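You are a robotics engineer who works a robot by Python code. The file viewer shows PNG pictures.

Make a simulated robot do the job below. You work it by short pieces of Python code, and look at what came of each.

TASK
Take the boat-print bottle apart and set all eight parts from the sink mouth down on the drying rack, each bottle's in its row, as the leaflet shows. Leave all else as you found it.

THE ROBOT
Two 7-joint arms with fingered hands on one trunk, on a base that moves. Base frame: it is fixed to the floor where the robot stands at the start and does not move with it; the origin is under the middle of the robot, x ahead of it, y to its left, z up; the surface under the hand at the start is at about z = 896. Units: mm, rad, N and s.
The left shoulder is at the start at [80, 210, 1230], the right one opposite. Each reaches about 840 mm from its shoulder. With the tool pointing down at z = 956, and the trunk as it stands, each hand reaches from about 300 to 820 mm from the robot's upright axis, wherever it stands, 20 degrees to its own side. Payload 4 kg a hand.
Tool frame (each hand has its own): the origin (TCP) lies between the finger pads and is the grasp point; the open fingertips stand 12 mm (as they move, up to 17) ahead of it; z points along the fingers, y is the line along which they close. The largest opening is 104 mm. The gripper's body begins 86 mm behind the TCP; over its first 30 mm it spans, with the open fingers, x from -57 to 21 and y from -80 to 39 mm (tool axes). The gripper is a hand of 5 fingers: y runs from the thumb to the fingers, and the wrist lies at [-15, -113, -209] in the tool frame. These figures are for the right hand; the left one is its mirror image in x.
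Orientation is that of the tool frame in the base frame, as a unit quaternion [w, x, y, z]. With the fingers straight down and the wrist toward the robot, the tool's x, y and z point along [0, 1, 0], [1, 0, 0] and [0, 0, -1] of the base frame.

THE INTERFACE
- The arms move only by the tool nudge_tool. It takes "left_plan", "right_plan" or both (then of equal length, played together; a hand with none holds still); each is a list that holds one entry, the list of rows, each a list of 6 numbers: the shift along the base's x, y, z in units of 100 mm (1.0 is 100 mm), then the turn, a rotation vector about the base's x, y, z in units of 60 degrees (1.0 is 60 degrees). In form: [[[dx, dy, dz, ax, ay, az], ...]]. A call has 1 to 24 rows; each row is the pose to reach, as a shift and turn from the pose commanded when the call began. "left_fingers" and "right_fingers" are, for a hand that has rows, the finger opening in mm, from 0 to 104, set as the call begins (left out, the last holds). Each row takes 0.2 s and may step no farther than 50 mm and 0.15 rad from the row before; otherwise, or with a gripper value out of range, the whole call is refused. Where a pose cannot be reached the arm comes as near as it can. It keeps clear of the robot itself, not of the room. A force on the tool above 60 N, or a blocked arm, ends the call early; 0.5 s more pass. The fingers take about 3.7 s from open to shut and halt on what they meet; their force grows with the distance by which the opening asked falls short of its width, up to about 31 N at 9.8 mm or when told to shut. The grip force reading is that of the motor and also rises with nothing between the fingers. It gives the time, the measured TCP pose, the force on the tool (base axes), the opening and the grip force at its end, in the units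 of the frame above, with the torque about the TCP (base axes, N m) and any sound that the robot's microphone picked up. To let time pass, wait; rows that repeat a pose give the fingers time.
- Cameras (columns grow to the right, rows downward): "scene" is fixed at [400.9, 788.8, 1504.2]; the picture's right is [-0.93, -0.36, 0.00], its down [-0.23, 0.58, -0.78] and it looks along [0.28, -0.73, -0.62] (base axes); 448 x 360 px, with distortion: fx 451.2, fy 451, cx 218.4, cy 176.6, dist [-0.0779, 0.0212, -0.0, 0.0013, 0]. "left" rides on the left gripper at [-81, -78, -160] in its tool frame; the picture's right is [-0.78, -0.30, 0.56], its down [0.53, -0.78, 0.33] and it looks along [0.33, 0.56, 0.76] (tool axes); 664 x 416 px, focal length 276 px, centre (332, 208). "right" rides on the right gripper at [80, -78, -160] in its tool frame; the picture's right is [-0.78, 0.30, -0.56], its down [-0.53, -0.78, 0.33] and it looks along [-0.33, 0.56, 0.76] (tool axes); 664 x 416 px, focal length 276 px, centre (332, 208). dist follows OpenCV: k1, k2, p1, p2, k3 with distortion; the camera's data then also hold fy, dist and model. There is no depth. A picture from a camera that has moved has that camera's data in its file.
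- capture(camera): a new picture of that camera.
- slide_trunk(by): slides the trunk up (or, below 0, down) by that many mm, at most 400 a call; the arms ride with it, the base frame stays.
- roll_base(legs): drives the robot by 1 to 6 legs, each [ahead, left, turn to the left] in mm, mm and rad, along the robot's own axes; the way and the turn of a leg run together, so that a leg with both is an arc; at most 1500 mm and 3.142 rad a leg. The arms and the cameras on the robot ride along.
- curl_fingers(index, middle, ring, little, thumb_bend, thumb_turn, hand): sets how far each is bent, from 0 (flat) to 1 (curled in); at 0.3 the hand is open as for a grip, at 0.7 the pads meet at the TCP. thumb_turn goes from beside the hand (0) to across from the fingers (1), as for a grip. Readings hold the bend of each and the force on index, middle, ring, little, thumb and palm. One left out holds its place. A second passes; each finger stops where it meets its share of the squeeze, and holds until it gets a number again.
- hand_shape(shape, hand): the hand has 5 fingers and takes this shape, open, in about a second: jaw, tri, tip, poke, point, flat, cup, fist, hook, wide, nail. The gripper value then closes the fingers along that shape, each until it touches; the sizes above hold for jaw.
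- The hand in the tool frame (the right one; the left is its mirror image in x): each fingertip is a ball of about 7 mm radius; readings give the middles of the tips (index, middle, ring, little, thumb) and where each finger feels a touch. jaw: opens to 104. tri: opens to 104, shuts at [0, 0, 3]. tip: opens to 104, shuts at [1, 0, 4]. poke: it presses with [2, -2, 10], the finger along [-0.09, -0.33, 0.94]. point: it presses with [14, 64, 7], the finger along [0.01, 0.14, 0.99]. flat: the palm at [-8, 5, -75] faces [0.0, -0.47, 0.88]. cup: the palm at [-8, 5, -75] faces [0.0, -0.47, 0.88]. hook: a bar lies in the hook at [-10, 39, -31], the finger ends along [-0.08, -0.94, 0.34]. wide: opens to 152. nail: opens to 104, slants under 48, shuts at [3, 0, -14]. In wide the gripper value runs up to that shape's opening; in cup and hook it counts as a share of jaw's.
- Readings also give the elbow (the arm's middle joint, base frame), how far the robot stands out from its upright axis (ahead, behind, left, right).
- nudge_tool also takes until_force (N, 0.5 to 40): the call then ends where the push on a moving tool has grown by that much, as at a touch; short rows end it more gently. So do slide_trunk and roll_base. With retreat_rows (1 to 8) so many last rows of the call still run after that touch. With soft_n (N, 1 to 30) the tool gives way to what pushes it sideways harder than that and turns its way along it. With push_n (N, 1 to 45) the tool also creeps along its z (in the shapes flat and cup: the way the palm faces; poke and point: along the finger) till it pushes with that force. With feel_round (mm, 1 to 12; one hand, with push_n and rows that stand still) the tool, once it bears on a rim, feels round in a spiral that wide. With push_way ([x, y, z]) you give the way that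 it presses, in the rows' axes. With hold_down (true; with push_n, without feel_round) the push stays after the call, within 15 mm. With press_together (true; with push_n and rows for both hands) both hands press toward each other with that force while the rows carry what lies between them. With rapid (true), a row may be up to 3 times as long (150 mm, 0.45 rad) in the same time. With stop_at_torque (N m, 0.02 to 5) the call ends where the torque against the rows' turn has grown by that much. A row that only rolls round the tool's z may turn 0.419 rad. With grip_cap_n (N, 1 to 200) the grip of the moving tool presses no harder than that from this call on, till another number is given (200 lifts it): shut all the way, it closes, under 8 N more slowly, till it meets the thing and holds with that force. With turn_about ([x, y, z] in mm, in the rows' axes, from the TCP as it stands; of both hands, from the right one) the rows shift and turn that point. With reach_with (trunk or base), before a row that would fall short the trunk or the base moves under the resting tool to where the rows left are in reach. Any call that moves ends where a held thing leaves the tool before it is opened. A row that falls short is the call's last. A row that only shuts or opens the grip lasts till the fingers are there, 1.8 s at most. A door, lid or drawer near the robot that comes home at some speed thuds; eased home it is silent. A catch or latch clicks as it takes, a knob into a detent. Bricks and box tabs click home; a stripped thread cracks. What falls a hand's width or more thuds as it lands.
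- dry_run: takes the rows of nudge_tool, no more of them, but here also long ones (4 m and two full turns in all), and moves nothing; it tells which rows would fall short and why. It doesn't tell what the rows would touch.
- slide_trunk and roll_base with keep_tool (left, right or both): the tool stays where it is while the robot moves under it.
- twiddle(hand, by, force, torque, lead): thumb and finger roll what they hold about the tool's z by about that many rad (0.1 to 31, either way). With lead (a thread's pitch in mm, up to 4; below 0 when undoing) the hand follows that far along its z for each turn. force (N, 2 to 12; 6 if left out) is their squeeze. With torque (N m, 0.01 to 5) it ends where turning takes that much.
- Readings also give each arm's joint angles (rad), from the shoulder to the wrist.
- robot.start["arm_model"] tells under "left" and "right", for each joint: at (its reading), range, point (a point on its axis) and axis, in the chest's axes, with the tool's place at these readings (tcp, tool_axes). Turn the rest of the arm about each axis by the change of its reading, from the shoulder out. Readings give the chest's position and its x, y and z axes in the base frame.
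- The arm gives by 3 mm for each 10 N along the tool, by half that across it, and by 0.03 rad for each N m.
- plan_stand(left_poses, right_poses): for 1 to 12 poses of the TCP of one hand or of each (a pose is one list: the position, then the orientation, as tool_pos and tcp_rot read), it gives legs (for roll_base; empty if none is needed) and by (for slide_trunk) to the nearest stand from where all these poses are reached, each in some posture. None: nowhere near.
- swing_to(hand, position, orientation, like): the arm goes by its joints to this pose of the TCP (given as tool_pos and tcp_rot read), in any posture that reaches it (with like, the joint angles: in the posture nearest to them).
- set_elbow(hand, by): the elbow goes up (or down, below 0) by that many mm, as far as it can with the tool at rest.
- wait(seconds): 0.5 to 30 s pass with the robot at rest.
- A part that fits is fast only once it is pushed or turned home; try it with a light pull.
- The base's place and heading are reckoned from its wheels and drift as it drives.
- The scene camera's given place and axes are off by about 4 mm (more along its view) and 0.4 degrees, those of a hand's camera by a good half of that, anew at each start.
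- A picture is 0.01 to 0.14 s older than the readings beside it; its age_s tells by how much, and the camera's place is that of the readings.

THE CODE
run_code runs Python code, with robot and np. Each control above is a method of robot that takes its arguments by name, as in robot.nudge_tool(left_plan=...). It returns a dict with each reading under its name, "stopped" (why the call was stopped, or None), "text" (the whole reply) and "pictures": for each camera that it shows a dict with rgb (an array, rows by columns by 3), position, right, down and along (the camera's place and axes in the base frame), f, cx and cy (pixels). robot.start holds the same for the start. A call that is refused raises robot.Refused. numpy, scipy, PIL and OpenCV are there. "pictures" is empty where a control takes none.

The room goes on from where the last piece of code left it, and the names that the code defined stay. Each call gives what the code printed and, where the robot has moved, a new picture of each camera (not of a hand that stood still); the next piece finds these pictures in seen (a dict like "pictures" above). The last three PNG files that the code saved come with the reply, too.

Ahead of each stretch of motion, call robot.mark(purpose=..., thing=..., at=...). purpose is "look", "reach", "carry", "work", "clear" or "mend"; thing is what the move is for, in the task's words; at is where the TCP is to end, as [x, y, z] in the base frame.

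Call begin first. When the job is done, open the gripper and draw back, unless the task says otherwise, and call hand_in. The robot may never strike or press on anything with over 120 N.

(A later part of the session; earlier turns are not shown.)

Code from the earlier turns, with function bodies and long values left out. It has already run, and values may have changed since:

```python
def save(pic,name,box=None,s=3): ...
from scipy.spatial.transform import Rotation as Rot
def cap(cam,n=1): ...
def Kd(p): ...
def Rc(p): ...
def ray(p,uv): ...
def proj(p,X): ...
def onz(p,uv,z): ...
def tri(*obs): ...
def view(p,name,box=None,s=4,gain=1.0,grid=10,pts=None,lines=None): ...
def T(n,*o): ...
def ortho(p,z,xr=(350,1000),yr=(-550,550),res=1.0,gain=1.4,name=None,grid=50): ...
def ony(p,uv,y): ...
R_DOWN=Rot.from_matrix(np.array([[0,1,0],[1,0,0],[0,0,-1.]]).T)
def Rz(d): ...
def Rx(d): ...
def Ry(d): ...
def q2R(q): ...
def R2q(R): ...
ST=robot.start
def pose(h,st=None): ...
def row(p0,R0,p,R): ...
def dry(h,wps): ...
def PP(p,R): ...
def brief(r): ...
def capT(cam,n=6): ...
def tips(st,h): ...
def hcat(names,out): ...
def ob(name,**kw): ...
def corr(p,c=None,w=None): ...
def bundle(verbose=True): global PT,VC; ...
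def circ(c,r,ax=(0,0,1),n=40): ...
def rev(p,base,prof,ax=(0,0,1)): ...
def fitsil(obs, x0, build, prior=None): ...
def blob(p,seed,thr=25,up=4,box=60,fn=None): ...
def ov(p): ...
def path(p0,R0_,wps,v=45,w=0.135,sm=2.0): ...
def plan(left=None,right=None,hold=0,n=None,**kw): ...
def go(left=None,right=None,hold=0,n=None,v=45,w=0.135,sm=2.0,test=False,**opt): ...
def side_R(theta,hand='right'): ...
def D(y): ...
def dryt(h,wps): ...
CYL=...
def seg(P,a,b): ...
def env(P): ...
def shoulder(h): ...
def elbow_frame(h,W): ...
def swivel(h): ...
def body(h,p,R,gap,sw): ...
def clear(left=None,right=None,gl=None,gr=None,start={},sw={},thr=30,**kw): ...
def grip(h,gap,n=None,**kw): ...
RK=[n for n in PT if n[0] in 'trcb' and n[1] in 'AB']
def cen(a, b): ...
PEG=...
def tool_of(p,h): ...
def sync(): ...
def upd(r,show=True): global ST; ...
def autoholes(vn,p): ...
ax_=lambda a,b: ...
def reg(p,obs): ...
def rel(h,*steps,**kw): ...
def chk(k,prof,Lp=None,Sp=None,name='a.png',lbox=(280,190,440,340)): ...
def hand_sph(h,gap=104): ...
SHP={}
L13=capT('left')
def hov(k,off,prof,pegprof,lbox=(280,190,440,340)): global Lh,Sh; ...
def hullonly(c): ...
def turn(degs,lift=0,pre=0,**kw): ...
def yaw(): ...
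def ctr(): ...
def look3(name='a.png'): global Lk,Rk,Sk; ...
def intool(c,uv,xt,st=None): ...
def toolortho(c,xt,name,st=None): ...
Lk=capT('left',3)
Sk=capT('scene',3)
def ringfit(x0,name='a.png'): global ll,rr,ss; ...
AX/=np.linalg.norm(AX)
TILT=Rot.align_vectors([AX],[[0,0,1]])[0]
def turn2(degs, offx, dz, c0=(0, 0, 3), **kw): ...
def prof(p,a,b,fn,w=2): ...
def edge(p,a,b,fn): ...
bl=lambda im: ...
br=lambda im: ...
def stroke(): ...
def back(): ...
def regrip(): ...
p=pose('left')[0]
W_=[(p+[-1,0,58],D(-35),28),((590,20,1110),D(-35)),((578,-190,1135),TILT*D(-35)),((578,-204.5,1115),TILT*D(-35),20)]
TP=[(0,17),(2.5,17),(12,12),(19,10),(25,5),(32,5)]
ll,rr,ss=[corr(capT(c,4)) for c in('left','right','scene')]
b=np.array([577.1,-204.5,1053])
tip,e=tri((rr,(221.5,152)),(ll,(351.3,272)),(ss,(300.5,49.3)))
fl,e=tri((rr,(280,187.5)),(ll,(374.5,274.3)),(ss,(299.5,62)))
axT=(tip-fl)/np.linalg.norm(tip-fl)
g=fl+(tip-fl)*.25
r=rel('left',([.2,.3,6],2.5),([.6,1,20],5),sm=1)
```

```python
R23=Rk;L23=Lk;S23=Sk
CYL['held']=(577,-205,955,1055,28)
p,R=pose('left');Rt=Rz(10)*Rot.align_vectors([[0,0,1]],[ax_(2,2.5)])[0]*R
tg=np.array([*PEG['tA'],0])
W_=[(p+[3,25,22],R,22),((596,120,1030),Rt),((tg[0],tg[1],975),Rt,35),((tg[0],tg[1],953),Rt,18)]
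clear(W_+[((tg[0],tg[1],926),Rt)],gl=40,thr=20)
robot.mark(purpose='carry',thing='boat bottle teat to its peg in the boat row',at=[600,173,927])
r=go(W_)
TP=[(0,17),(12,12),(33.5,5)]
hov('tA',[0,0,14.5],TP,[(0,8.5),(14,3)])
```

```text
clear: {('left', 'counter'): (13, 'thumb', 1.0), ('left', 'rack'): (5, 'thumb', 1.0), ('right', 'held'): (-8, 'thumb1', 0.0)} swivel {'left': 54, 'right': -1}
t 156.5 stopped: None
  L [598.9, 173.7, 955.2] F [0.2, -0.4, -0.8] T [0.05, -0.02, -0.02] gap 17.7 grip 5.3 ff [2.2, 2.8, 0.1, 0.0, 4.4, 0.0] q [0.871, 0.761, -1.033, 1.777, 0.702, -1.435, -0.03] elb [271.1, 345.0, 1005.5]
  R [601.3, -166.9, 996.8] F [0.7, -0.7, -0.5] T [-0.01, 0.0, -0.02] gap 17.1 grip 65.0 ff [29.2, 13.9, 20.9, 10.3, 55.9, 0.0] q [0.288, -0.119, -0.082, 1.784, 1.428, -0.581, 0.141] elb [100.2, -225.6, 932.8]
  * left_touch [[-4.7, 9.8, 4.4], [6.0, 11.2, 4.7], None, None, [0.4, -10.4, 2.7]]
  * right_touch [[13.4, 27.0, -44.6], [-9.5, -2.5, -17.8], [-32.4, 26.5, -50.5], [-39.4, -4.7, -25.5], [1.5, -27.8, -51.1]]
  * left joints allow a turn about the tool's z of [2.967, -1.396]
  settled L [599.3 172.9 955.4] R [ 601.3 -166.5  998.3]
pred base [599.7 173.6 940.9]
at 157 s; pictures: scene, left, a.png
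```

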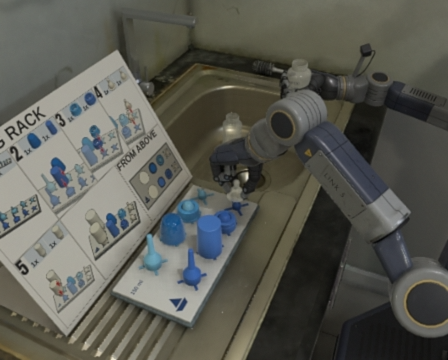

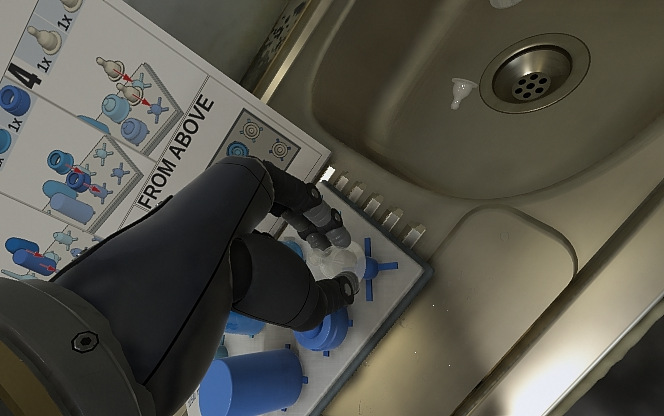

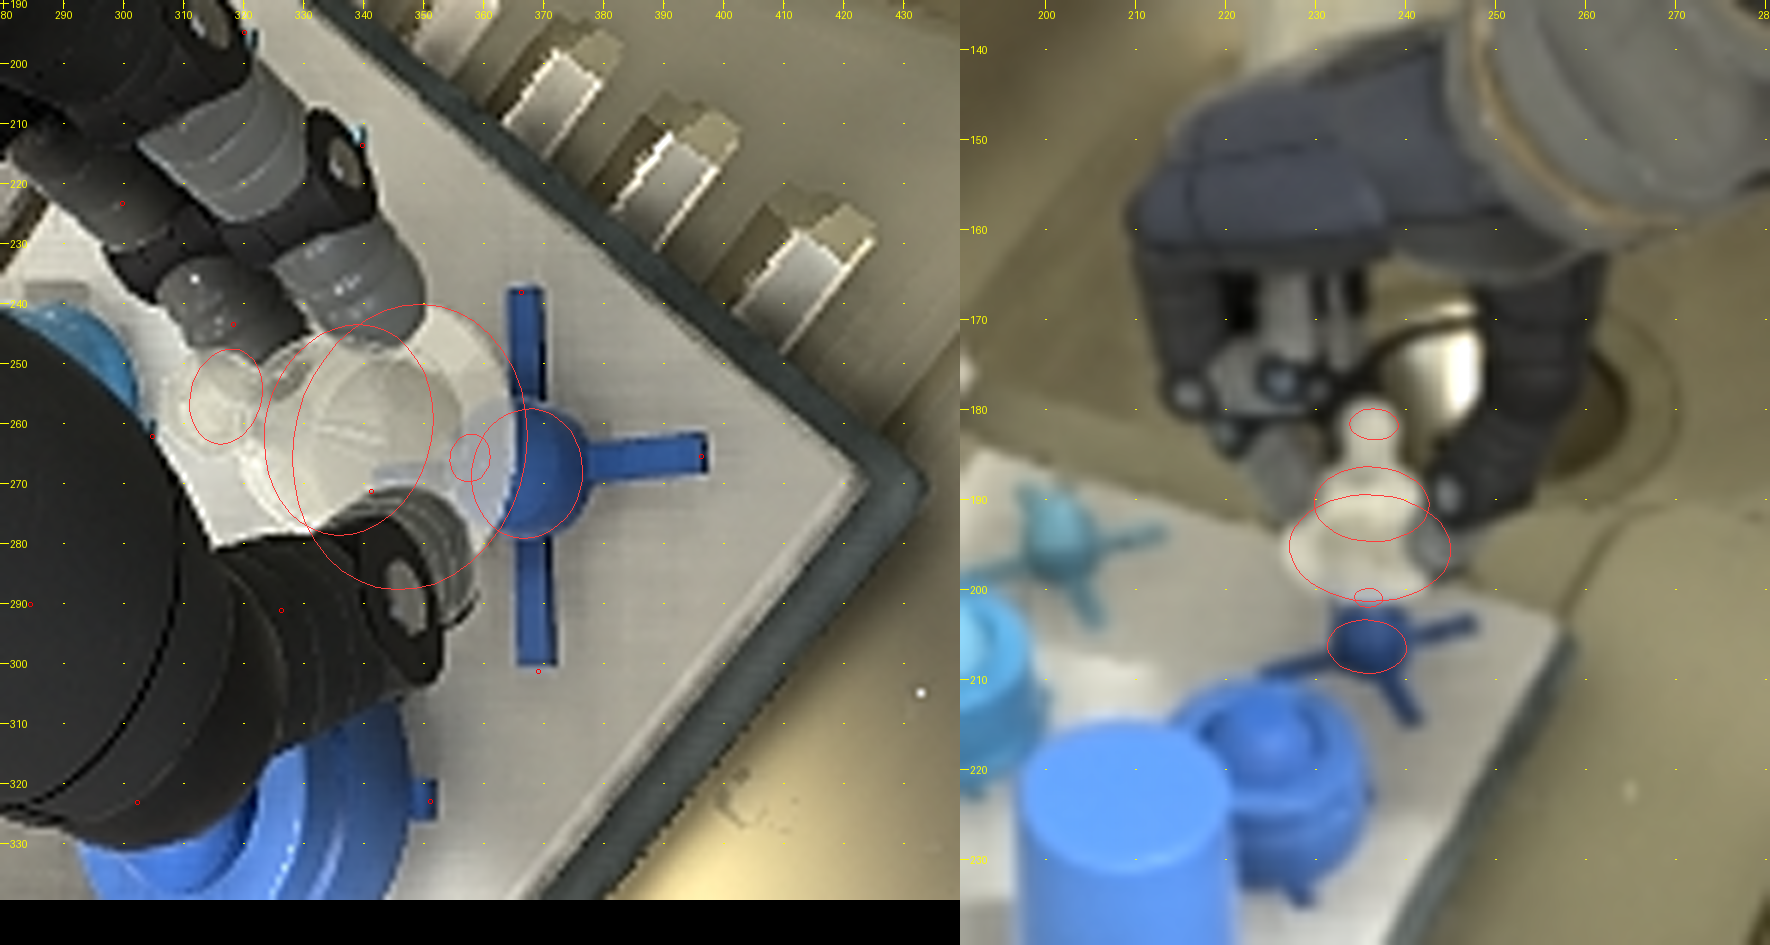

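```python
L24=Lh
l=reg(Lh,[('tA1',(396.5,264.8)),('tA2',(368.8,299.8)),('tA4',(366.9,237.7))]);s=corr(Sh)
X,e=tri((l,(345.8,263.8)),(s,(235.6,195.5)));print(X,e,tri((l,(314.3,255.3)),(s,(236.2,181.7))))
d=np.array(PEG['tA'])-X[:2];print(d)
assert np.linalg.norm(d)<4
r=rel('left',([*d,-10],5),([*d,-32],3.5),sm=.5,until_force=2)
chk('tA',TP)
```

```text
reg [-0.63, 0.54, 0.33, -0.01, -0.0, 0.04]
[600.  175.  941.2] [0.3 0.3] (array([600. , 175.1, 975.6]), array([0.3, 0.3]))
[-0.2 -1.7]
t 159.0 stopped: stopped in row 9 (left hand): the force on the tool changed by as much as was asked; the commanded pose now lies on the row's line, as far along as the tool got
  L [599.6, 169.7, 926.7] F [-0.3, 1.1, 0.6] T [0.02, 0.01, 0.03] gap 14.3 grip 6.7 ff [2.3, 3.7, 0.0, 0.0, 5.4, 0.0] q [0.892, 0.688, -1.07, 1.749, 0.649, -1.37, -0.07] elb [257.0, 334.5, 991.1]
  R [601.3, -166.9, 996.8] F [0.7, -0.2, 0.1] T [0.02, 0.02, 0.02] gap 17.1 grip 64.7 ff [29.3, 13.9, 20.9, 10.3, 55.8, 0.0] q [0.288, -0.119, -0.082, 1.784, 1.428, -0.581, 0.141] elb [100.2, -225.6, 932.8]
  * left_touch [[-6.8, 7.9, 5.4], [7.2, 11.3, 3.8], None, None, [1.4, -11.2, 4.1]]
  * right_touch [[13.7, 27.3, -44.9], [-10.1, -3.5, -17.7], [-33.7, 27.4, -50.3], [-40.8, -4.2, -25.2], [2.1, -27.7, -51.7]]
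  * left joints allow a turn about the tool's z of [2.967, -1.571]
  * stopped in row 9 (left hand) the force on the tool changed by as much as was asked; the commanded pose now lies on the row's line, as far along as the tool got
  settled L [600.5 171.5 927.1] R [ 601.3 -166.6  998.3]
at 159 s; pictures: scene, left, a.png
```

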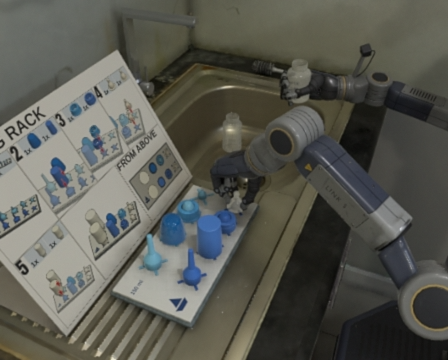

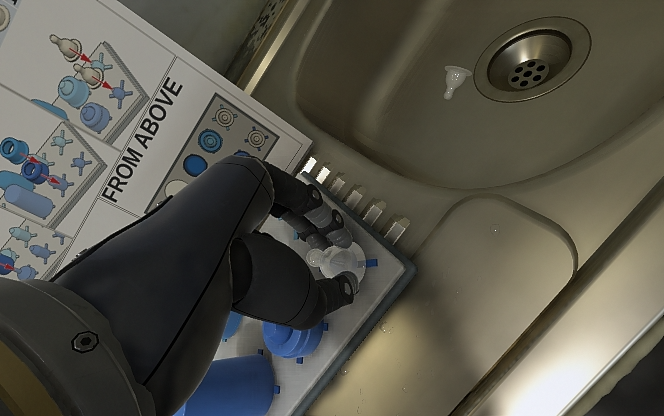

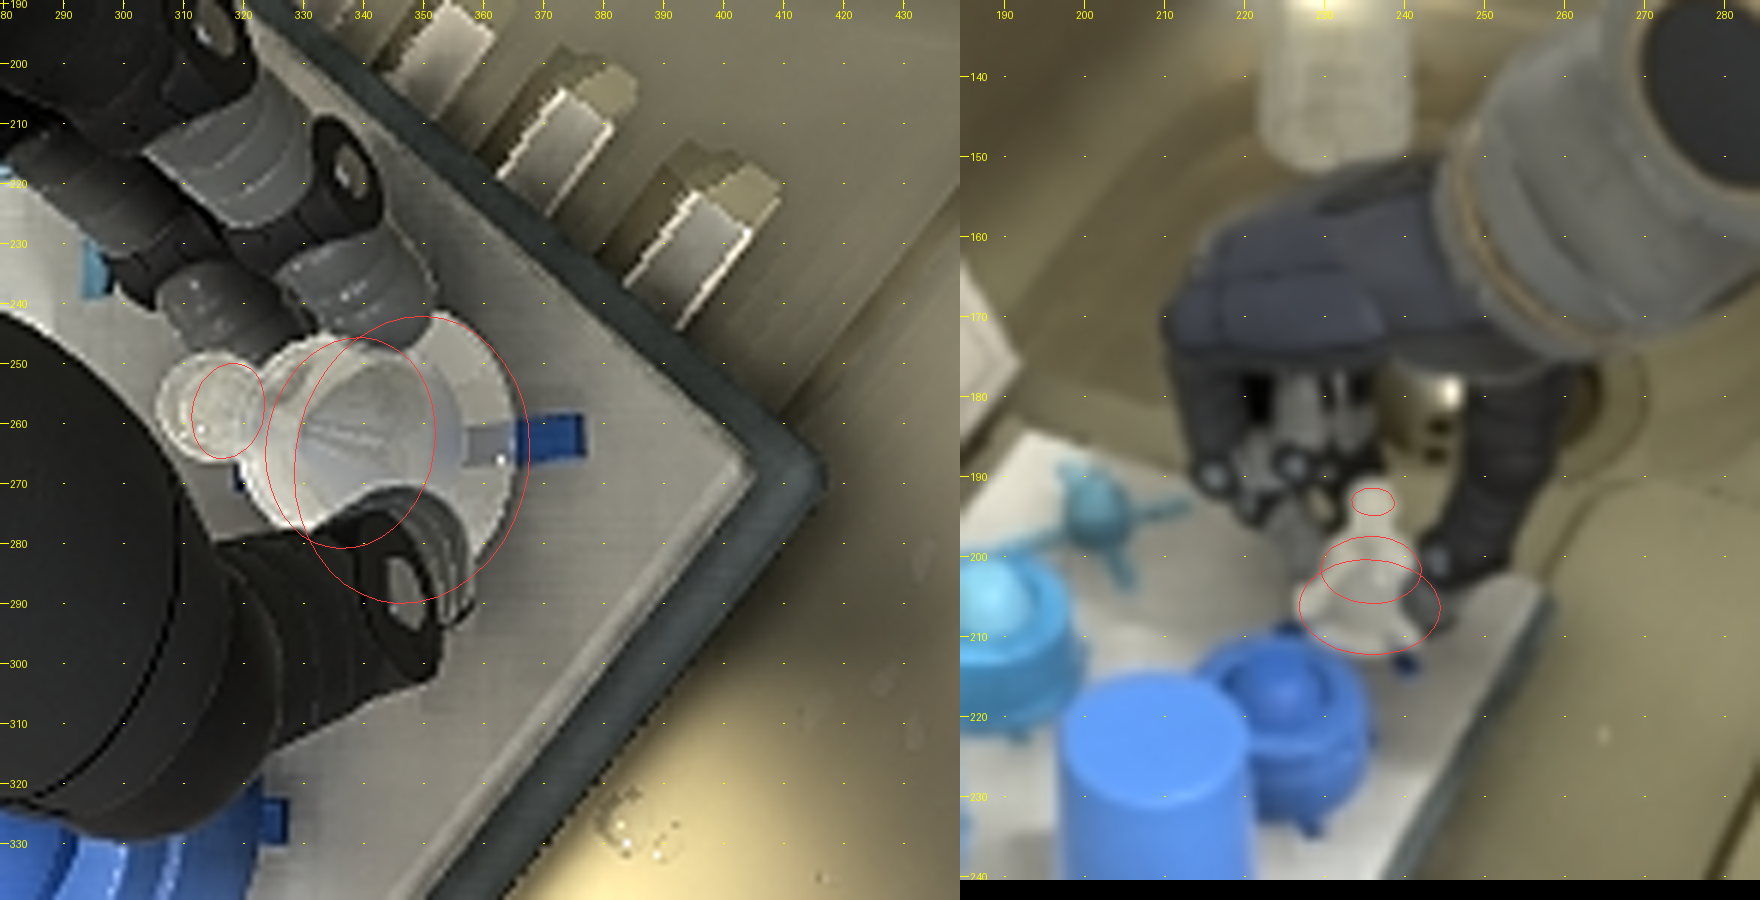

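```python
robot.mark(purpose='clear',thing='boat bottle teat on its peg',at=[600,170,975])
r=grip('left',46,n=1)
L25=capT('left')
fl,e=tri((VC['L12'],(416.6,152.1)),(VC['L1'],(558,77)),(VC['L0'],(541.7,39.7)),(VC['R1'],(161,151)));print(fl,e)
tp=PT['teattip'];axT=(tp-fl)/np.linalg.norm(tp-fl);print(np.linalg.norm(tp-fl),axT*100)
ims=[]
for i,c in enumerate((VC['L12'],corr(L13),corr(L25),VC['R1'],VC['L6'])):
    u,v=proj(c,(fl+tp)/2);hw=40 if i<2 else 24
    view(c,'t%d.png'%i,(u-hw,v-hw,u+hw,v+hw),190/hw,1.7,lines=rev(c,fl,[(0,17),(33.5,5)],axT));ims.append('t%d.png'%i)
hcat(ims,'a.png')
view(corr(L13),'b.png',(350,90,570,205),7,1.7,pts=[proj(corr(L13),PT[n]) for n in ['teattip']+['h%d'%i for i in range(7)]])
```

```text
t 160.7 stopped: None
  L [599.5, 169.7, 926.5] F [0.0, -0.1, 0.2] T [0.01, -0.03, 0.02] gap 45.9 grip 0.0 ff [0.1, 0.0, 0.1, 0.1, 0.1, 0.1] q [0.892, 0.688, -1.072, 1.749, 0.649, -1.37, -0.07] elb [256.6, 331.4, 991.8]
  R [601.2, -166.9, 996.8] F [-0.5, 0.5, -0.5] T [-0.01, -0.02, 0.01] gap 17.1 grip 65.2 ff [29.2, 13.9, 21.0, 10.3, 55.7, 0.1] q [0.288, -0.119, -0.082, 1.784, 1.428, -0.581, 0.141] elb [100.2, -225.6, 932.8]
  * left_mean force [0.07, -0.05, 0.04]
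  * right_mean force [-0.17, 0.06, -0.24]
  * right_touch [[14.7, 27.4, -45.3], [-10.0, -2.6, -18.6], [-33.2, 26.9, -50.3], [-39.6, -3.4, -25.4], [2.8, -27.9, -51.3]]
  * left joints allow a turn about the tool's z of [2.967, -1.571]
  settled L [600.3 171.5 926.9] R [ 601.3 -166.6  998.3]
[723.8 -83.1 758.5] [0.3 0.1 0.1 0.2]
32.78626498080118 [ -0.6  92.5 -37.9]
at 161 s; pictures: scene, left, a.png, b.png
```

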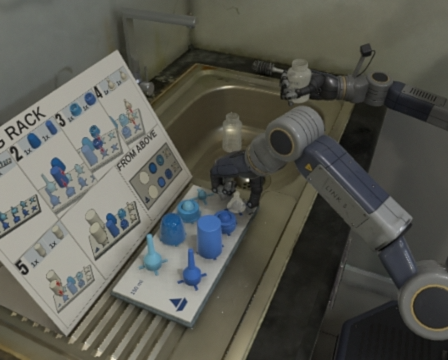

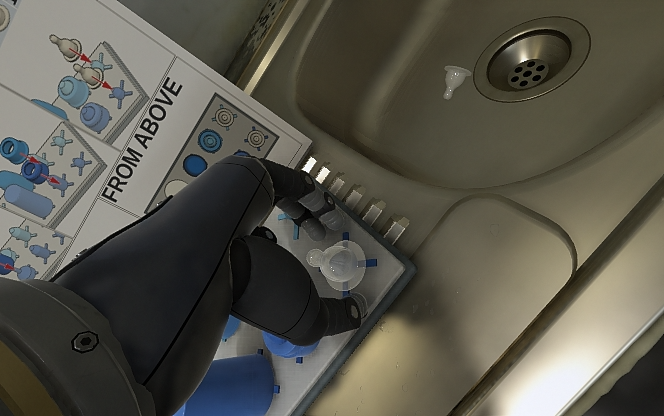

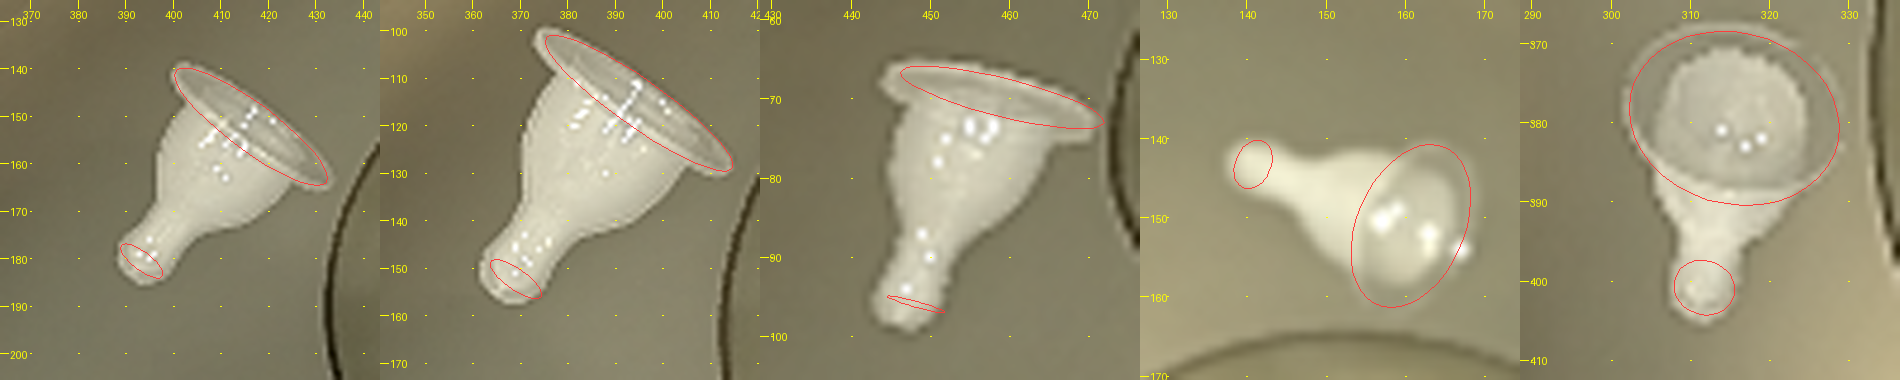

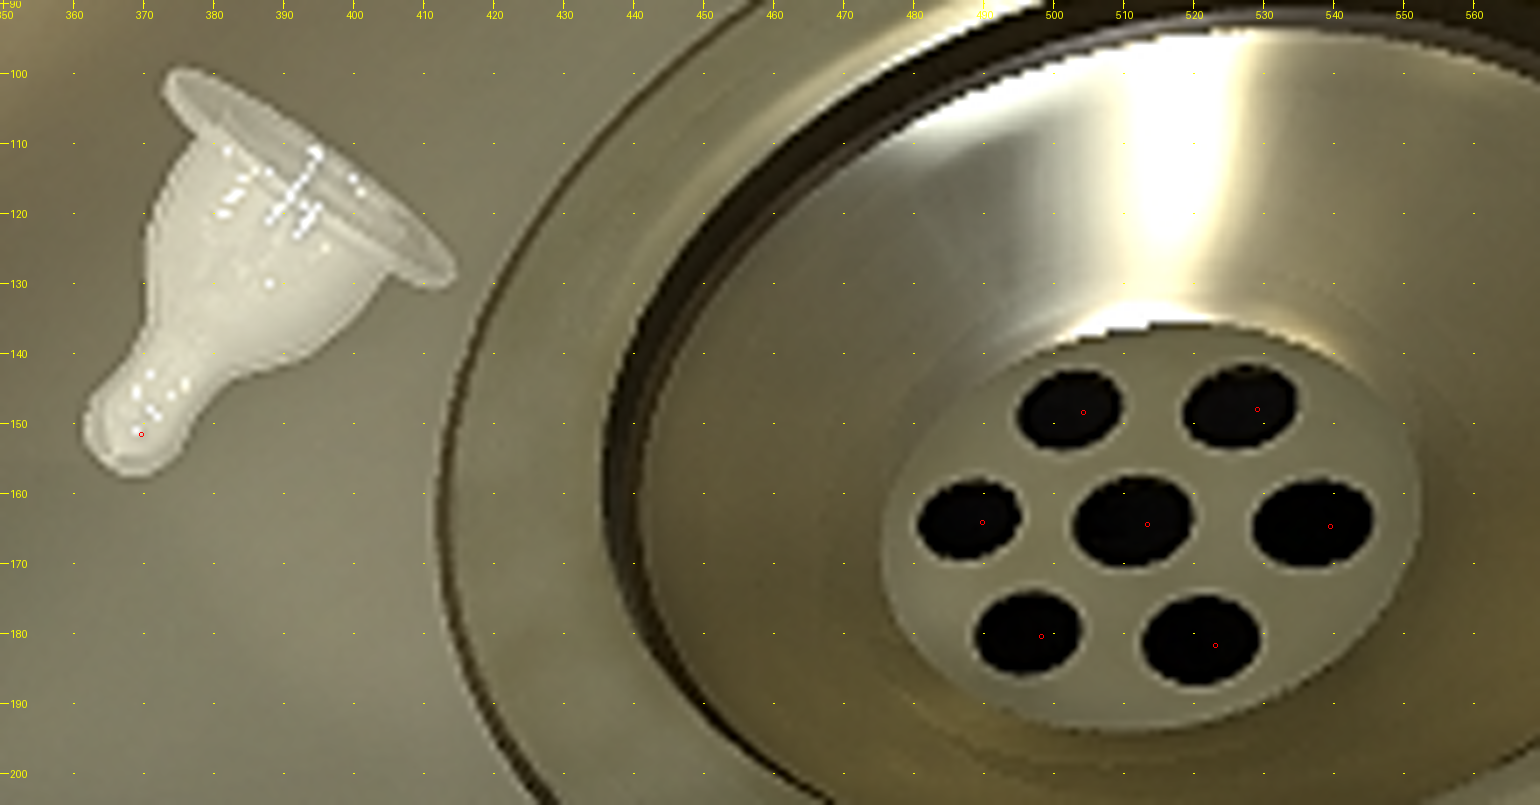

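```python
CYL['teatA']=(*PEG['tA'],900,952,12)
G=fl+axT*10.5
def Rpick(phi,psi): return Rot.from_rotvec(axT*np.radians(psi))*Rx(phi)*R_DOWN
for phi,psi in((-25,0),(-25,8),(-30,8)):
    Rp=Rpick(phi,psi);tcp=G-Rp.apply([0,0,3.5]);print(phi,psi,tcp,tcp+Rp.apply([15,-113,-209]))
    for sw in(20,35): clear([(tcp,Rp)],start={'left':(tcp+[0,0,60],Rp)},gl=40,sw={'left':sw},thr=40)
Rp=Rpick(-27,8);tcp=G-Rp.apply([0,0,3.5])
p,R=pose('left')
Rpl=Rx(78)*R_DOWN;tpl=np.array([*PEG['tB'],925])
W_=[(p+[0,0,50],R),((700,-30,960),Rp),(tcp+[0,0,60],Rp),(tcp,Rp),(tcp+[0,0,150],Rp),((700,0,980),Rx(20)*R_DOWN),(tpl+[0,-30,60],Rpl),(tpl,Rpl)]
dryt('left',W_)
SHP['left']='tip';clear(W_[5:],start={'left':(np.array(W_[4][0]),Rp)},gl=40,sw={'left':40},thr=40);SHP.clear()
```

```text
-25 0 [723.8 -71.9 757.7] [610.8  30.  940.8]
clear: {('left', 'counter'): (8, 'fore', 1.0), ('left', 'floor'): (3, 'tip', 1.0), ('right', 'counter'): (33, 'wrist', 0.0), ('right', 'held'): (-6, 'thumb1', 0.0)} swivel {'left': 20, 'right': -1}
clear: {('left', 'counter'): (11, 'fore', 1.0), ('left', 'floor'): (3, 'tip', 1.0), ('right', 'counter'): (33, 'wrist', 0.0), ('right', 'held'): (-6, 'thumb1', 0.0)} swivel {'left': 35, 'right': -1}
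-25 8 [724.2 -71.9 757.7] [641.3  35.4 953.3]
clear: {('left', 'counter'): (26, 'wrist', 1.0), ('left', 'floor'): (-1, 'tip', 1.0), ('right', 'counter'): (33, 'wrist', 0.0), ('right', 'held'): (-6, 'thumb1', 0.0)} swivel {'left': 20, 'right': -1}
clear: {('left', 'counter'): (26, 'wrist', 1.0), ('left', 'floor'): (-1, 'tip', 1.0), ('right', 'counter'): (33, 'wrist', 0.0), ('right', 'held'): (-6, 'thumb1', 0.0)} swivel {'left': 35, 'right': -1}
-30 8 [724.2 -71.7 757.5] [640.9  51.2 943.6]
clear: {('left', 'counter'): (8, 'wrist', 1.0), ('left', 'floor'): (-2, 'tip', 1.0), ('right', 'counter'): (33, 'wrist', 0.0), ('right', 'held'): (-6, 'thumb1', 0.0)} swivel {'left': 20, 'right': -1}
clear: {('left', 'counter'): (8, 'wrist', 1.0), ('left', 'floor'): (-2, 'tip', 1.0), ('left', 'rack'): (40, 'fore', 1.0), ('left', 'teatA'): (39, 'fore', 0.9), ('right', 'counter'): (33, 'wrist', 0.0), ('right', 'held'): (-6, 'thumb1', 0.0)} swivel {'left': 35, 'right': -1}
left ['every row is in reach']
clear: {('left', 'counter'): (7, 'tip', 1.0), ('left', 'leaf'): (13, 'mid', 1.0), ('left', 'rack'): (-1, 'tip', 1.0), ('left', 'held'): (40, 'cam', 0.53), ('left', 'ringB'): (31, 'tip', 1.0), ('left', 'teatA'): (26, 'thumb', 1.0), ('right', 'counter'): (33, 'wrist', 0.0), ('right', 'held'): (-6, 'thumb1', 0.0), 'LR': (30, 'cam/thumb', 0.65)} swivel {'left': 40, 'right': -1}
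at 161 s; pictures: scene
```

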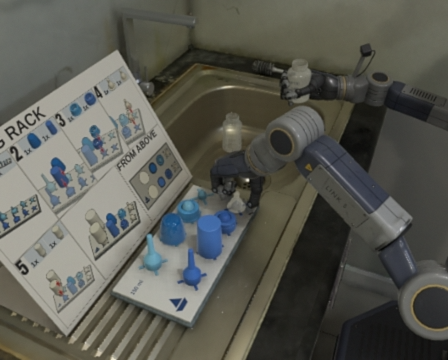

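```python
Rp=Rpick(-26,6);tcp=G-Rp.apply([0,0,3.5])
p,R=pose('left')
W_=[(p+[0,0,45],R,28),((690,-20,965),Rp),(tcp+[0,0,120],Rp),(tcp+[0,0,50],Rp,28)]
clear(W_,thr=30)
robot.mark(purpose='reach',thing='loose teat in the sink',at=[float(a) for a in tcp])
r=go(W_,left_fingers=70)
r=upd(robot.hand_shape(shape='tip',hand='left'));print(r['left_fingertips'],swivel('left'))
L26=capT('left');c=corr(L26)
view(c,'a.png',(290,180,530,400),5,1.8,lines=rev(c,fl,[(0,17),(33.5,5)],axT),pts=[proj(c,PT['h%d'%i]) for i in range(7)])
```

```text
clear: {('left', 'counter'): (13, 'tip', 0.0), ('left', 'rack'): (5, 'tip', 0.0), ('left', 'pegrA'): (26, 'dip', 0.0), ('left', 'ringA'): (25, 'thumb', 0.0), ('left', 'teatA'): (5, 'thumb', 0.18), ('right', 'held'): (-6, 'thumb1', 0.0)} swivel {'left': 35, 'right': -1}
t 164.6 stopped: None
  L [722.6, -70.8, 806.5] F [0.2, 0.5, 0.5] T [-0.01, 0.0, -0.05] gap 70.1 grip 0.0 ff [0.1, 0.0, 0.0, 0.0, 0.1, 0.1] q [0.0, 0.857, -0.81, 0.733, 0.696, -0.744, 0.588] elb [372.8, 193.5, 1020.9]
  R [601.3, -169.5, 996.8] F [0.1, 0.1, 0.0] T [0.02, -0.03, 0.03] gap 17.1 grip 64.7 ff [29.2, 13.9, 20.9, 10.3, 55.9, 0.0] q [0.288, -0.12, -0.082, 1.785, 1.429, -0.583, 0.14] elb [102.6, -222.8, 939.2]
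  * right_touch [[13.9, 27.3, -44.8], [-9.8, -3.3, -17.8], [-32.8, 26.7, -51.0], [-40.6, -4.0, -25.4], [1.5, -28.3, -50.8]]
  * left joints allow a turn about the tool's z of [0.873, -1.047]
  settled L [723.1 -71.2 806.1] R [ 601.8 -167.4  997.1]
t 165.5 stopped: None
  L [722.8, -70.8, 806.7] F [-1.5, 0.0, 0.5] T [-0.01, 0.01, 0.02] gap 94.9 grip 0.1 ff [0.1, 0.1, 0.0, 0.1, 0.1, 0.0] q [0.0, 0.857, -0.81, 0.735, 0.695, -0.744, 0.588] elb [372.8, 193.5, 1020.9]
  R [601.3, -169.4, 996.7] F [-0.9, 1.0, -0.5] T [-0.03, 0.0, 0.01] gap 17.1 grip 65.7 ff [29.3, 13.9, 20.9, 10.3, 55.9, 0.0] q [0.288, -0.12, -0.082, 1.785, 1.429, -0.583, 0.14] elb [102.6, -222.8, 939.2]
  * right_touch [[13.7, 26.9, -46.0], [-10.5, -2.7, -17.6], [-33.5, 27.0, -51.1], [-40.4, -3.6, -25.3], [2.2, -27.6, -50.7]]
  settled L [723.3 -71.3 806.3] R [ 601.8 -167.4  997.1]
[[-1.1, 55.7, 3.2], [9.2, -3.7, -44.2], [25.1, -6.9, -55.8], [36.2, -8.7, -61.8], [-0.1, -59.1, 1.5]] 35.862540561019685
at 168 s; pictures: scene, left, a.png
```

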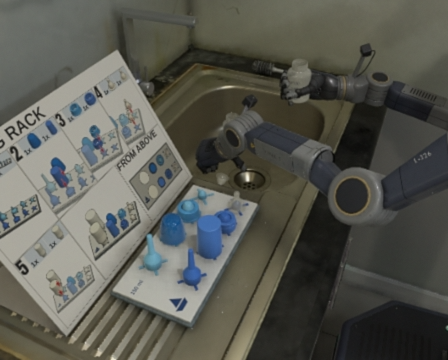

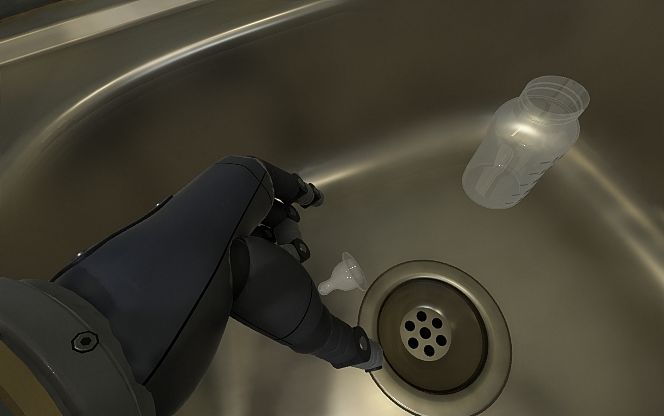

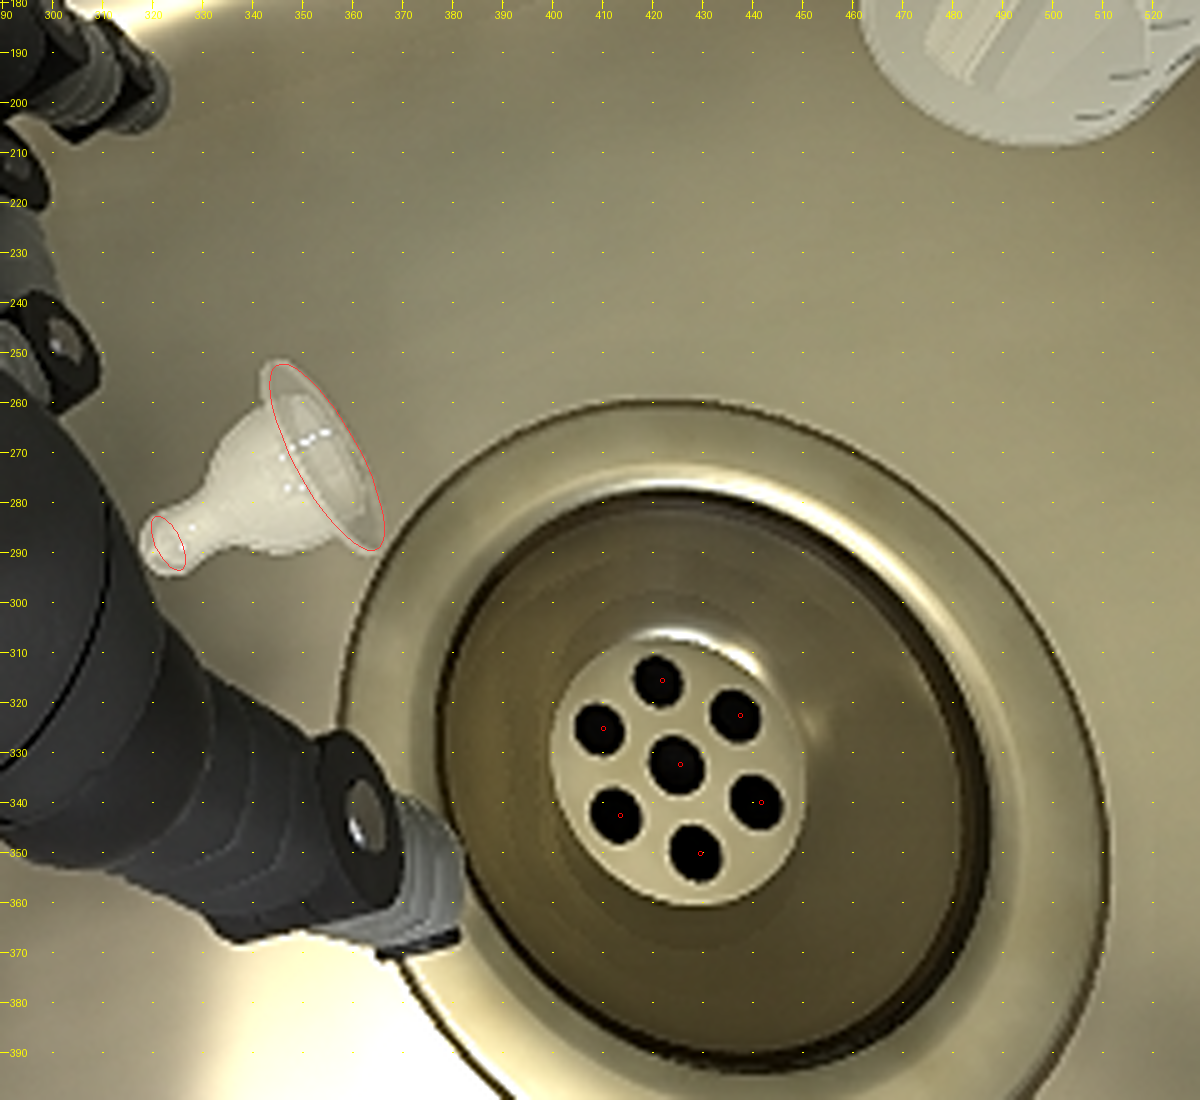

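```python
tcp=G-Rp.apply([-.5,0,3.5])
r=go([(tcp,Rp,5.5)],sm=1,left_fingers=44,until_force=4);print(r['left_fingertips'])
L27=capT('left');c=corr(L27)
view(c,'a.png',(280,190,420,330),7,1.8,lines=rev(c,fl,[(0,17),(33.5,5)],axT)+[[tuple(q) for q in proj(c,tips(ST,'left')[[0,4]])]],pts=[proj(c,G)])
print(tips(ST,'left')[[0,4]],G)
```

```text
t 172.5 stopped: None
  L [722.3, -73.4, 757.5] F [-0.1, 0.4, -0.2] T [-0.01, 0.0, -0.01] gap 44.8 grip 0.1 ff [0.1, 0.0, 0.0, 0.0, 0.1, 0.0] q [-0.08, 0.852, -0.777, 0.536, 0.766, -0.593, 0.487] elb [371.1, 176.7, 1021.0]
  R [601.3, -169.5, 996.7] F [0.3, 0.1, 0.4] T [0.0, -0.01, 0.0] gap 17.1 grip 65.2 ff [29.3, 13.8, 20.9, 10.4, 55.9, 0.0] q [0.288, -0.12, -0.082, 1.785, 1.429, -0.581, 0.14] elb [102.6, -222.8, 939.2]
  * right_touch [[14.4, 27.0, -44.9], [-9.8, -3.4, -18.0], [-33.0, 26.8, -51.0], [-39.8, -4.7, -24.9], [1.8, -28.3, -51.1]]
  * left joints allow a turn about the tool's z of [0.0, -0.698]
  settled L [722.9 -72.7 757.1] R [ 601.8 -167.4  997.1]
[[-0.3, 28.5, 4.1], [8.0, -3.5, -47.0], [25.1, -6.9, -55.8], [36.2, -8.7, -61.8], [0.3, -29.6, 3.0]]
[[750.8 -75.7 750.8]
 [693.1 -72.7 757.1]] [723.8 -73.4 754.5]
at 173 s; pictures: scene, left, a.png
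```

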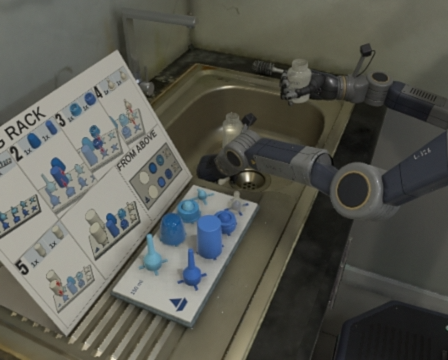

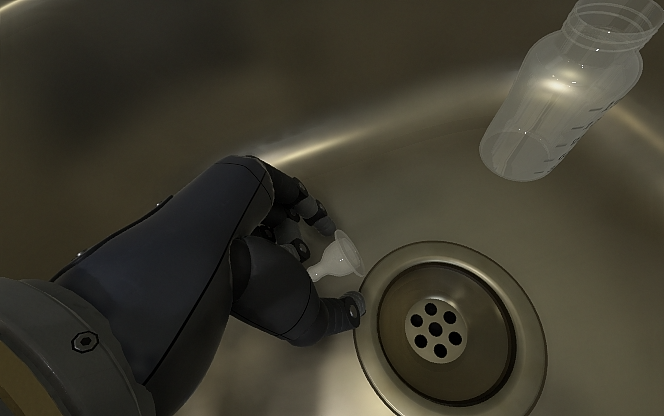

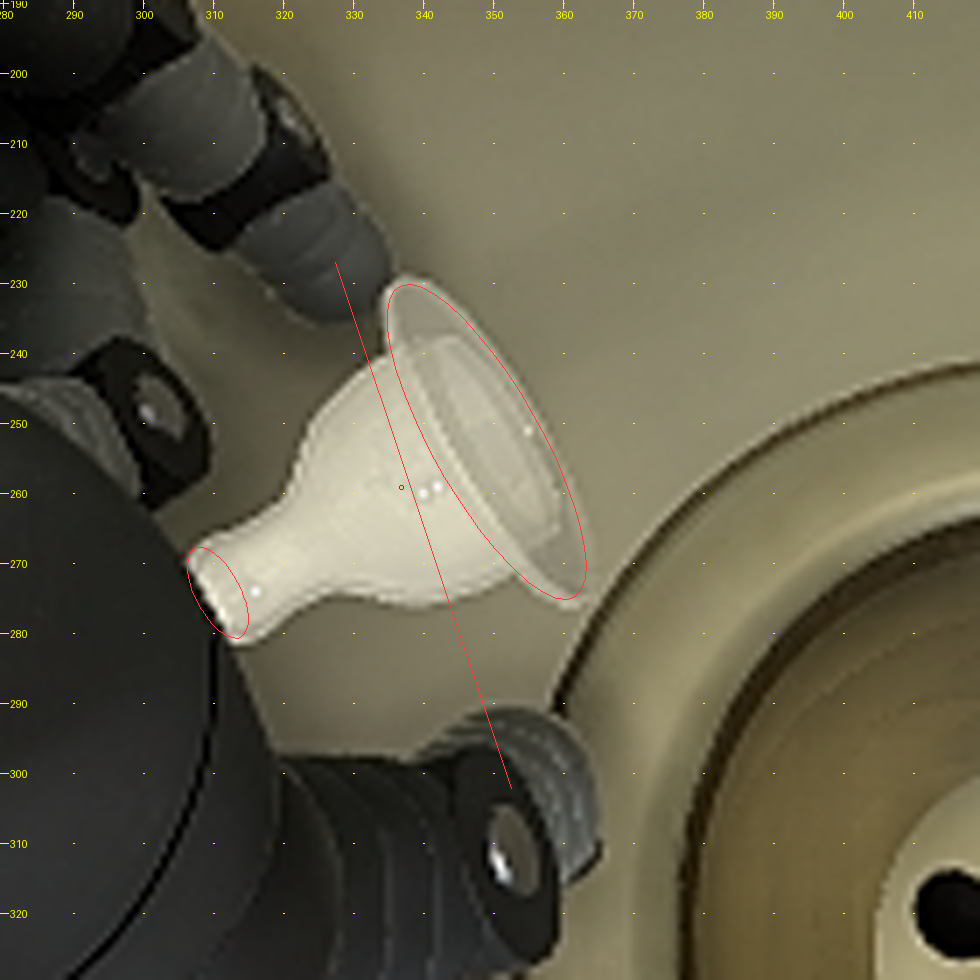

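```python
r=upd(robot.nudge_tool(left_plan=[[[.015,.006,.005,0,0,2/60]]],left_fingers=0,grip_cap_n=8));print(r['left_fingertips'])
if r['left_grip_force']<4: r=grip('left',0,n=1);print(r['left_fingertips'])
L28=capT('left');c=corr(L28)
view(c,'a.png',(280,190,420,330),7,1.8,lines=rev(c,fl,[(0,17),(33.5,5)],axT)+[[tuple(q) for q in proj(c,tips(ST,'left')[[0,4]])]],pts=[proj(c,G)])
```

```text
t 173.2 stopped: None
  L [725.7, -71.3, 758.2] F [1.0, -1.3, -1.1] T [-0.02, 0.0, 0.0] gap 34.8 grip 0.0 ff [0.0, 0.0, 0.1, 0.1, 0.0, 0.1] q [-0.08, 0.848, -0.782, 0.55, 0.716, -0.593, 0.565] elb [370.9, 176.1, 1022.1]
  R [601.2, -169.5, 996.7] F [0.7, -0.1, -0.5] T [0.02, 0.0, -0.01] gap 17.1 grip 65.2 ff [29.3, 13.9, 20.8, 10.3, 55.9, 0.1] q [0.288, -0.12, -0.082, 1.785, 1.429, -0.583, 0.14] elb [102.6, -222.8, 939.2]
  * right_touch [[13.7, 27.2, -45.3], [-9.5, -3.2, -18.1], [-33.5, 27.3, -51.6], [-39.9, -3.8, -24.7], [2.4, -28.3, -50.7]]
  * left joints allow a turn about the tool's z of [0.175, -0.698]
  settled L [725.4 -71.9 757.4] R [ 601.8 -167.4  997.1]
[[-0.9, 23.1, 3.6], [8.0, -3.5, -47.0], [25.1, -6.9, -55.8], [36.2, -8.7, -61.8], [0.1, -24.7, 3.4]]
t 174.4 stopped: None
  L [725.7, -71.1, 758.2] F [-0.7, 0.4, 0.1] T [0.01, -0.01, -0.02] gap 17.8 grip 8.3 ff [6.4, 0.1, 0.0, 0.1, 6.2, 0.0] q [-0.079, 0.848, -0.782, 0.55, 0.716, -0.593, 0.564] elb [370.9, 176.1, 1022.1]
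  R [601.2, -169.5, 996.8] F [0.4, -0.1, -1.1] T [0.02, 0.01, 0.03] gap 17.1 grip 65.2 ff [29.3, 14.0, 20.8, 10.3, 55.9, 0.0] q [0.288, -0.12, -0.082, 1.785, 1.429, -0.583, 0.14] elb [102.6, -222.8, 939.2]
  * left_mean force [0.05, 0.12, 0.35]
  * left_touch [[-0.9, 9.9, 4.6], None, None, None, [-0.8, -12.2, 4.6]]
  * right_mean force [0.02, 0.19, 0.0]
  * right_touch [[14.6, 27.8, -45.1], [-10.3, -2.9, -18.4], [-33.2, 26.9, -51.0], [-40.1, -4.4, -24.7], [2.0, -28.0, -50.9]]
  * left joints allow a turn about the tool's z of [0.175, -0.698]
  settled L [725.3 -71.8 757.7] R [ 601.7 -167.4  997.1]
[[-0.6, 15.4, 4.2], [8.9, -2.9, -51.8], [25.3, -6.6, -59.3], [35.3, -8.7, -65.0], [-0.1, -17.9, 3.1]]
at 174 s; pictures: scene, left, a.png
```

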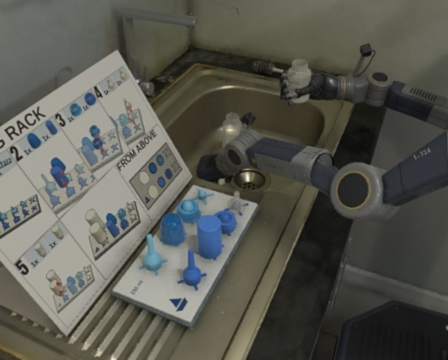

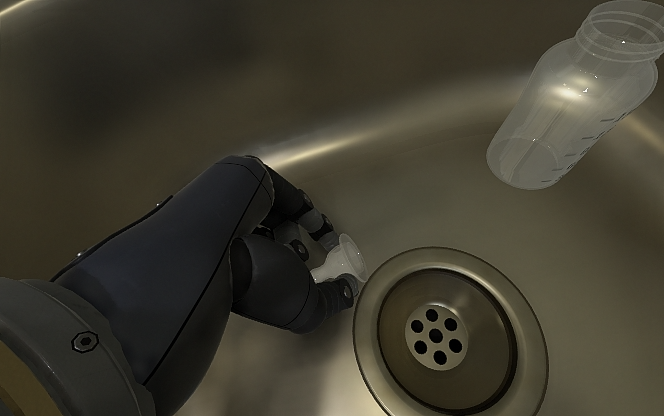

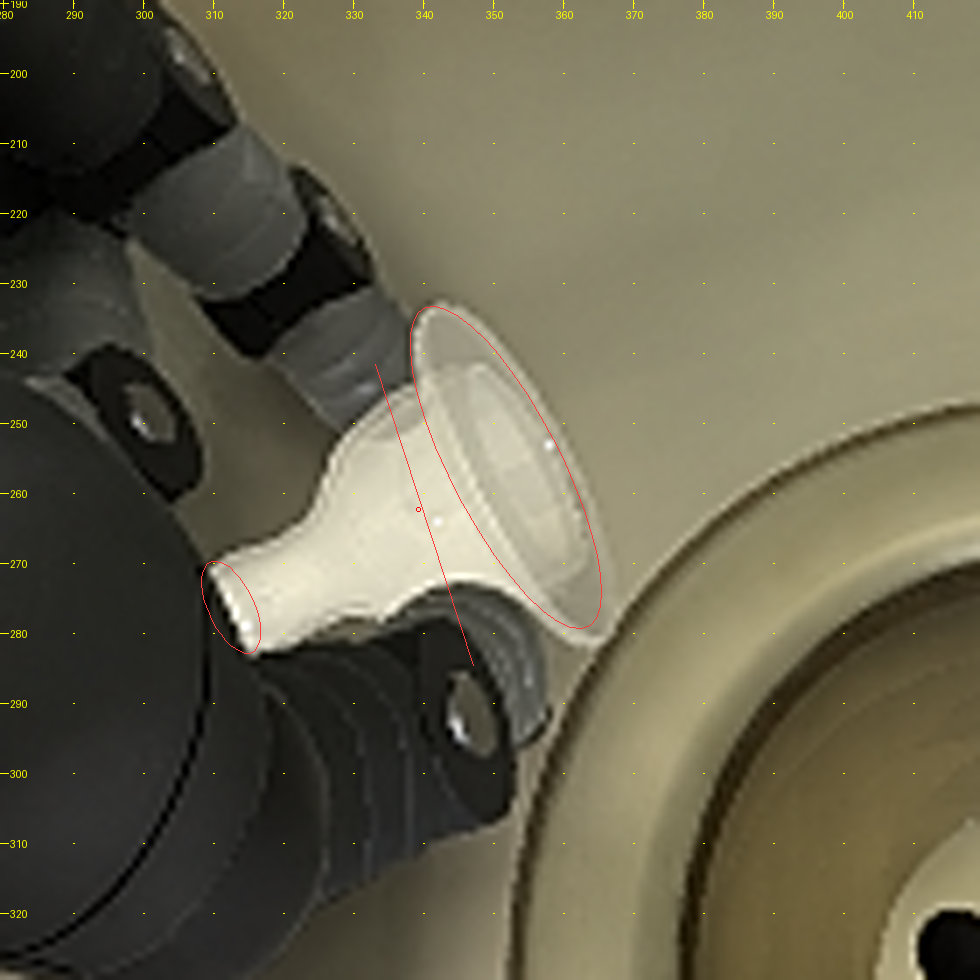

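```python
p,R=pose('left');TL=(R.inv().apply(fl-p),R.inv().apply(axT));print(TL[0],TL[1]*100)
Rup=Rx(86)*R_DOWN;Rup=Rot.align_vectors([[0,0,1]],[Rup.apply(TL[1])])[0]*Rup;print(Rup.as_matrix().round(2).tolist())
Rpl=Rx(-7)*Rup
tpl=np.array([*PEG['tB'],913.5])-Rpl.apply(TL[0]);print(tpl)
W_=[(p+[0,0,25],R,15),(p+[-5,10,170],R),((695,70,985),Rx(25)*R_DOWN),(tpl+[0,-5,55],Rpl),(tpl+[0,0,28],Rpl,15)]
clear(W_+[(tpl+[0,0,3],Rpl)],gl=40,thr=40)
robot.mark(purpose='carry',thing='loose teat to its peg in the 150 ml row',at=[float(a) for a in tpl])
r=go(W_,w=.145,sm=1.5);print(r['left_fingertips'],swivel('left'))
def hovT():
    global Lh,Sh
    Lh=capT('left');Sh=capT('scene');p,R=pose('left');b=p+R.apply(TL[0]);a=R.apply(TL[1]);print(b,a*57.3);pg=[*PEG['tB'],912.3]
    c=corr(Lh);view(c,'b.png',(280,190,460,340),5.5,1.6,lines=rev(c,b,[(0,17),(32.8,5)],a)+rev(c,pg,[(0,8.5),(14,3)]),pts=[proj(c,PT[n]) for n in RK])
    c=corr(Sh);u,v=proj(c,b);view(c,'c.png',(u-45,v-60,u+55,v+35),9,1.6,lines=rev(c,b,[(0,17),(32.8,5)],a)+rev(c,pg,[(0,8.5),(14,3)]));hcat(['b.png','c.png'],'a.png')
hovT()
```

```text
[-10.4  -1.6   4.4] [99.7  3.  -7.2]
[[-0.03, 1.0, 0.0], [0.07, 0.0, 1.0], [1.0, 0.03, -0.07]]
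[674.8 166.6 924.6]
clear: {('left', 'counter'): (10, 'tip', 1.0), ('left', 'floor'): (8, 'tip', 0.0), ('left', 'leaf'): (13, 'mid', 1.0), ('left', 'rack'): (2, 'tip', 1.0), ('left', 'ringB'): (34, 'tip', 1.0), ('left', 'teatA'): (27, 'thumb', 1.0), ('right', 'counter'): (32, 'wrist', 0.0), ('right', 'held'): (-7, 'thumb1', 0.0)} swivel {'left': 37, 'right': -1}
t 179.0 stopped: None
  L [674.5, 166.4, 954.4] F [0.7, 0.0, -0.8] T [-0.02, -0.01, 0.0] gap 17.4 grip 7.8 ff [6.7, 0.0, 0.1, 0.0, 6.3, 0.1] q [0.063, 1.108, -1.686, 0.997, -0.094, -1.864, 0.534] elb [420.6, 217.9, 1098.5]
  R [601.3, -169.4, 996.7] F [0.0, -0.1, -0.4] T [0.01, 0.03, 0.03] gap 17.1 grip 64.8 ff [29.2, 14.1, 20.9, 10.3, 55.9, 0.0] q [0.288, -0.12, -0.082, 1.789, 1.424, -0.583, 0.147] elb [102.3, -224.6, 936.0]
  * left_touch [[-0.4, 9.8, 4.4], None, None, None, [-1.1, -13.0, 5.3]]
  * right_touch [[14.6, 27.2, -45.4], [-10.6, -1.8, -18.6], [-33.0, 27.5, -50.6], [-40.4, -4.3, -24.8], [0.9, -27.8, -50.3]]
  * left joints allow a turn about the tool's z of [1.745, -0.873]
  settled L [675.7 166.9 954. ] R [ 601.8 -167.3  997.1]
[[-0.6, 15.4, 4.2], [9.6, -1.9, -59.5], [25.3, -3.8, -65.9], [36.7, -6.2, -70.8], [-0.3, -16.7, 2.7]] 81.92676504360718
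[674.4 169.3 942.8] [ 0.1  6.6 56.9]
at 179 s; pictures: scene, left, a.png
```

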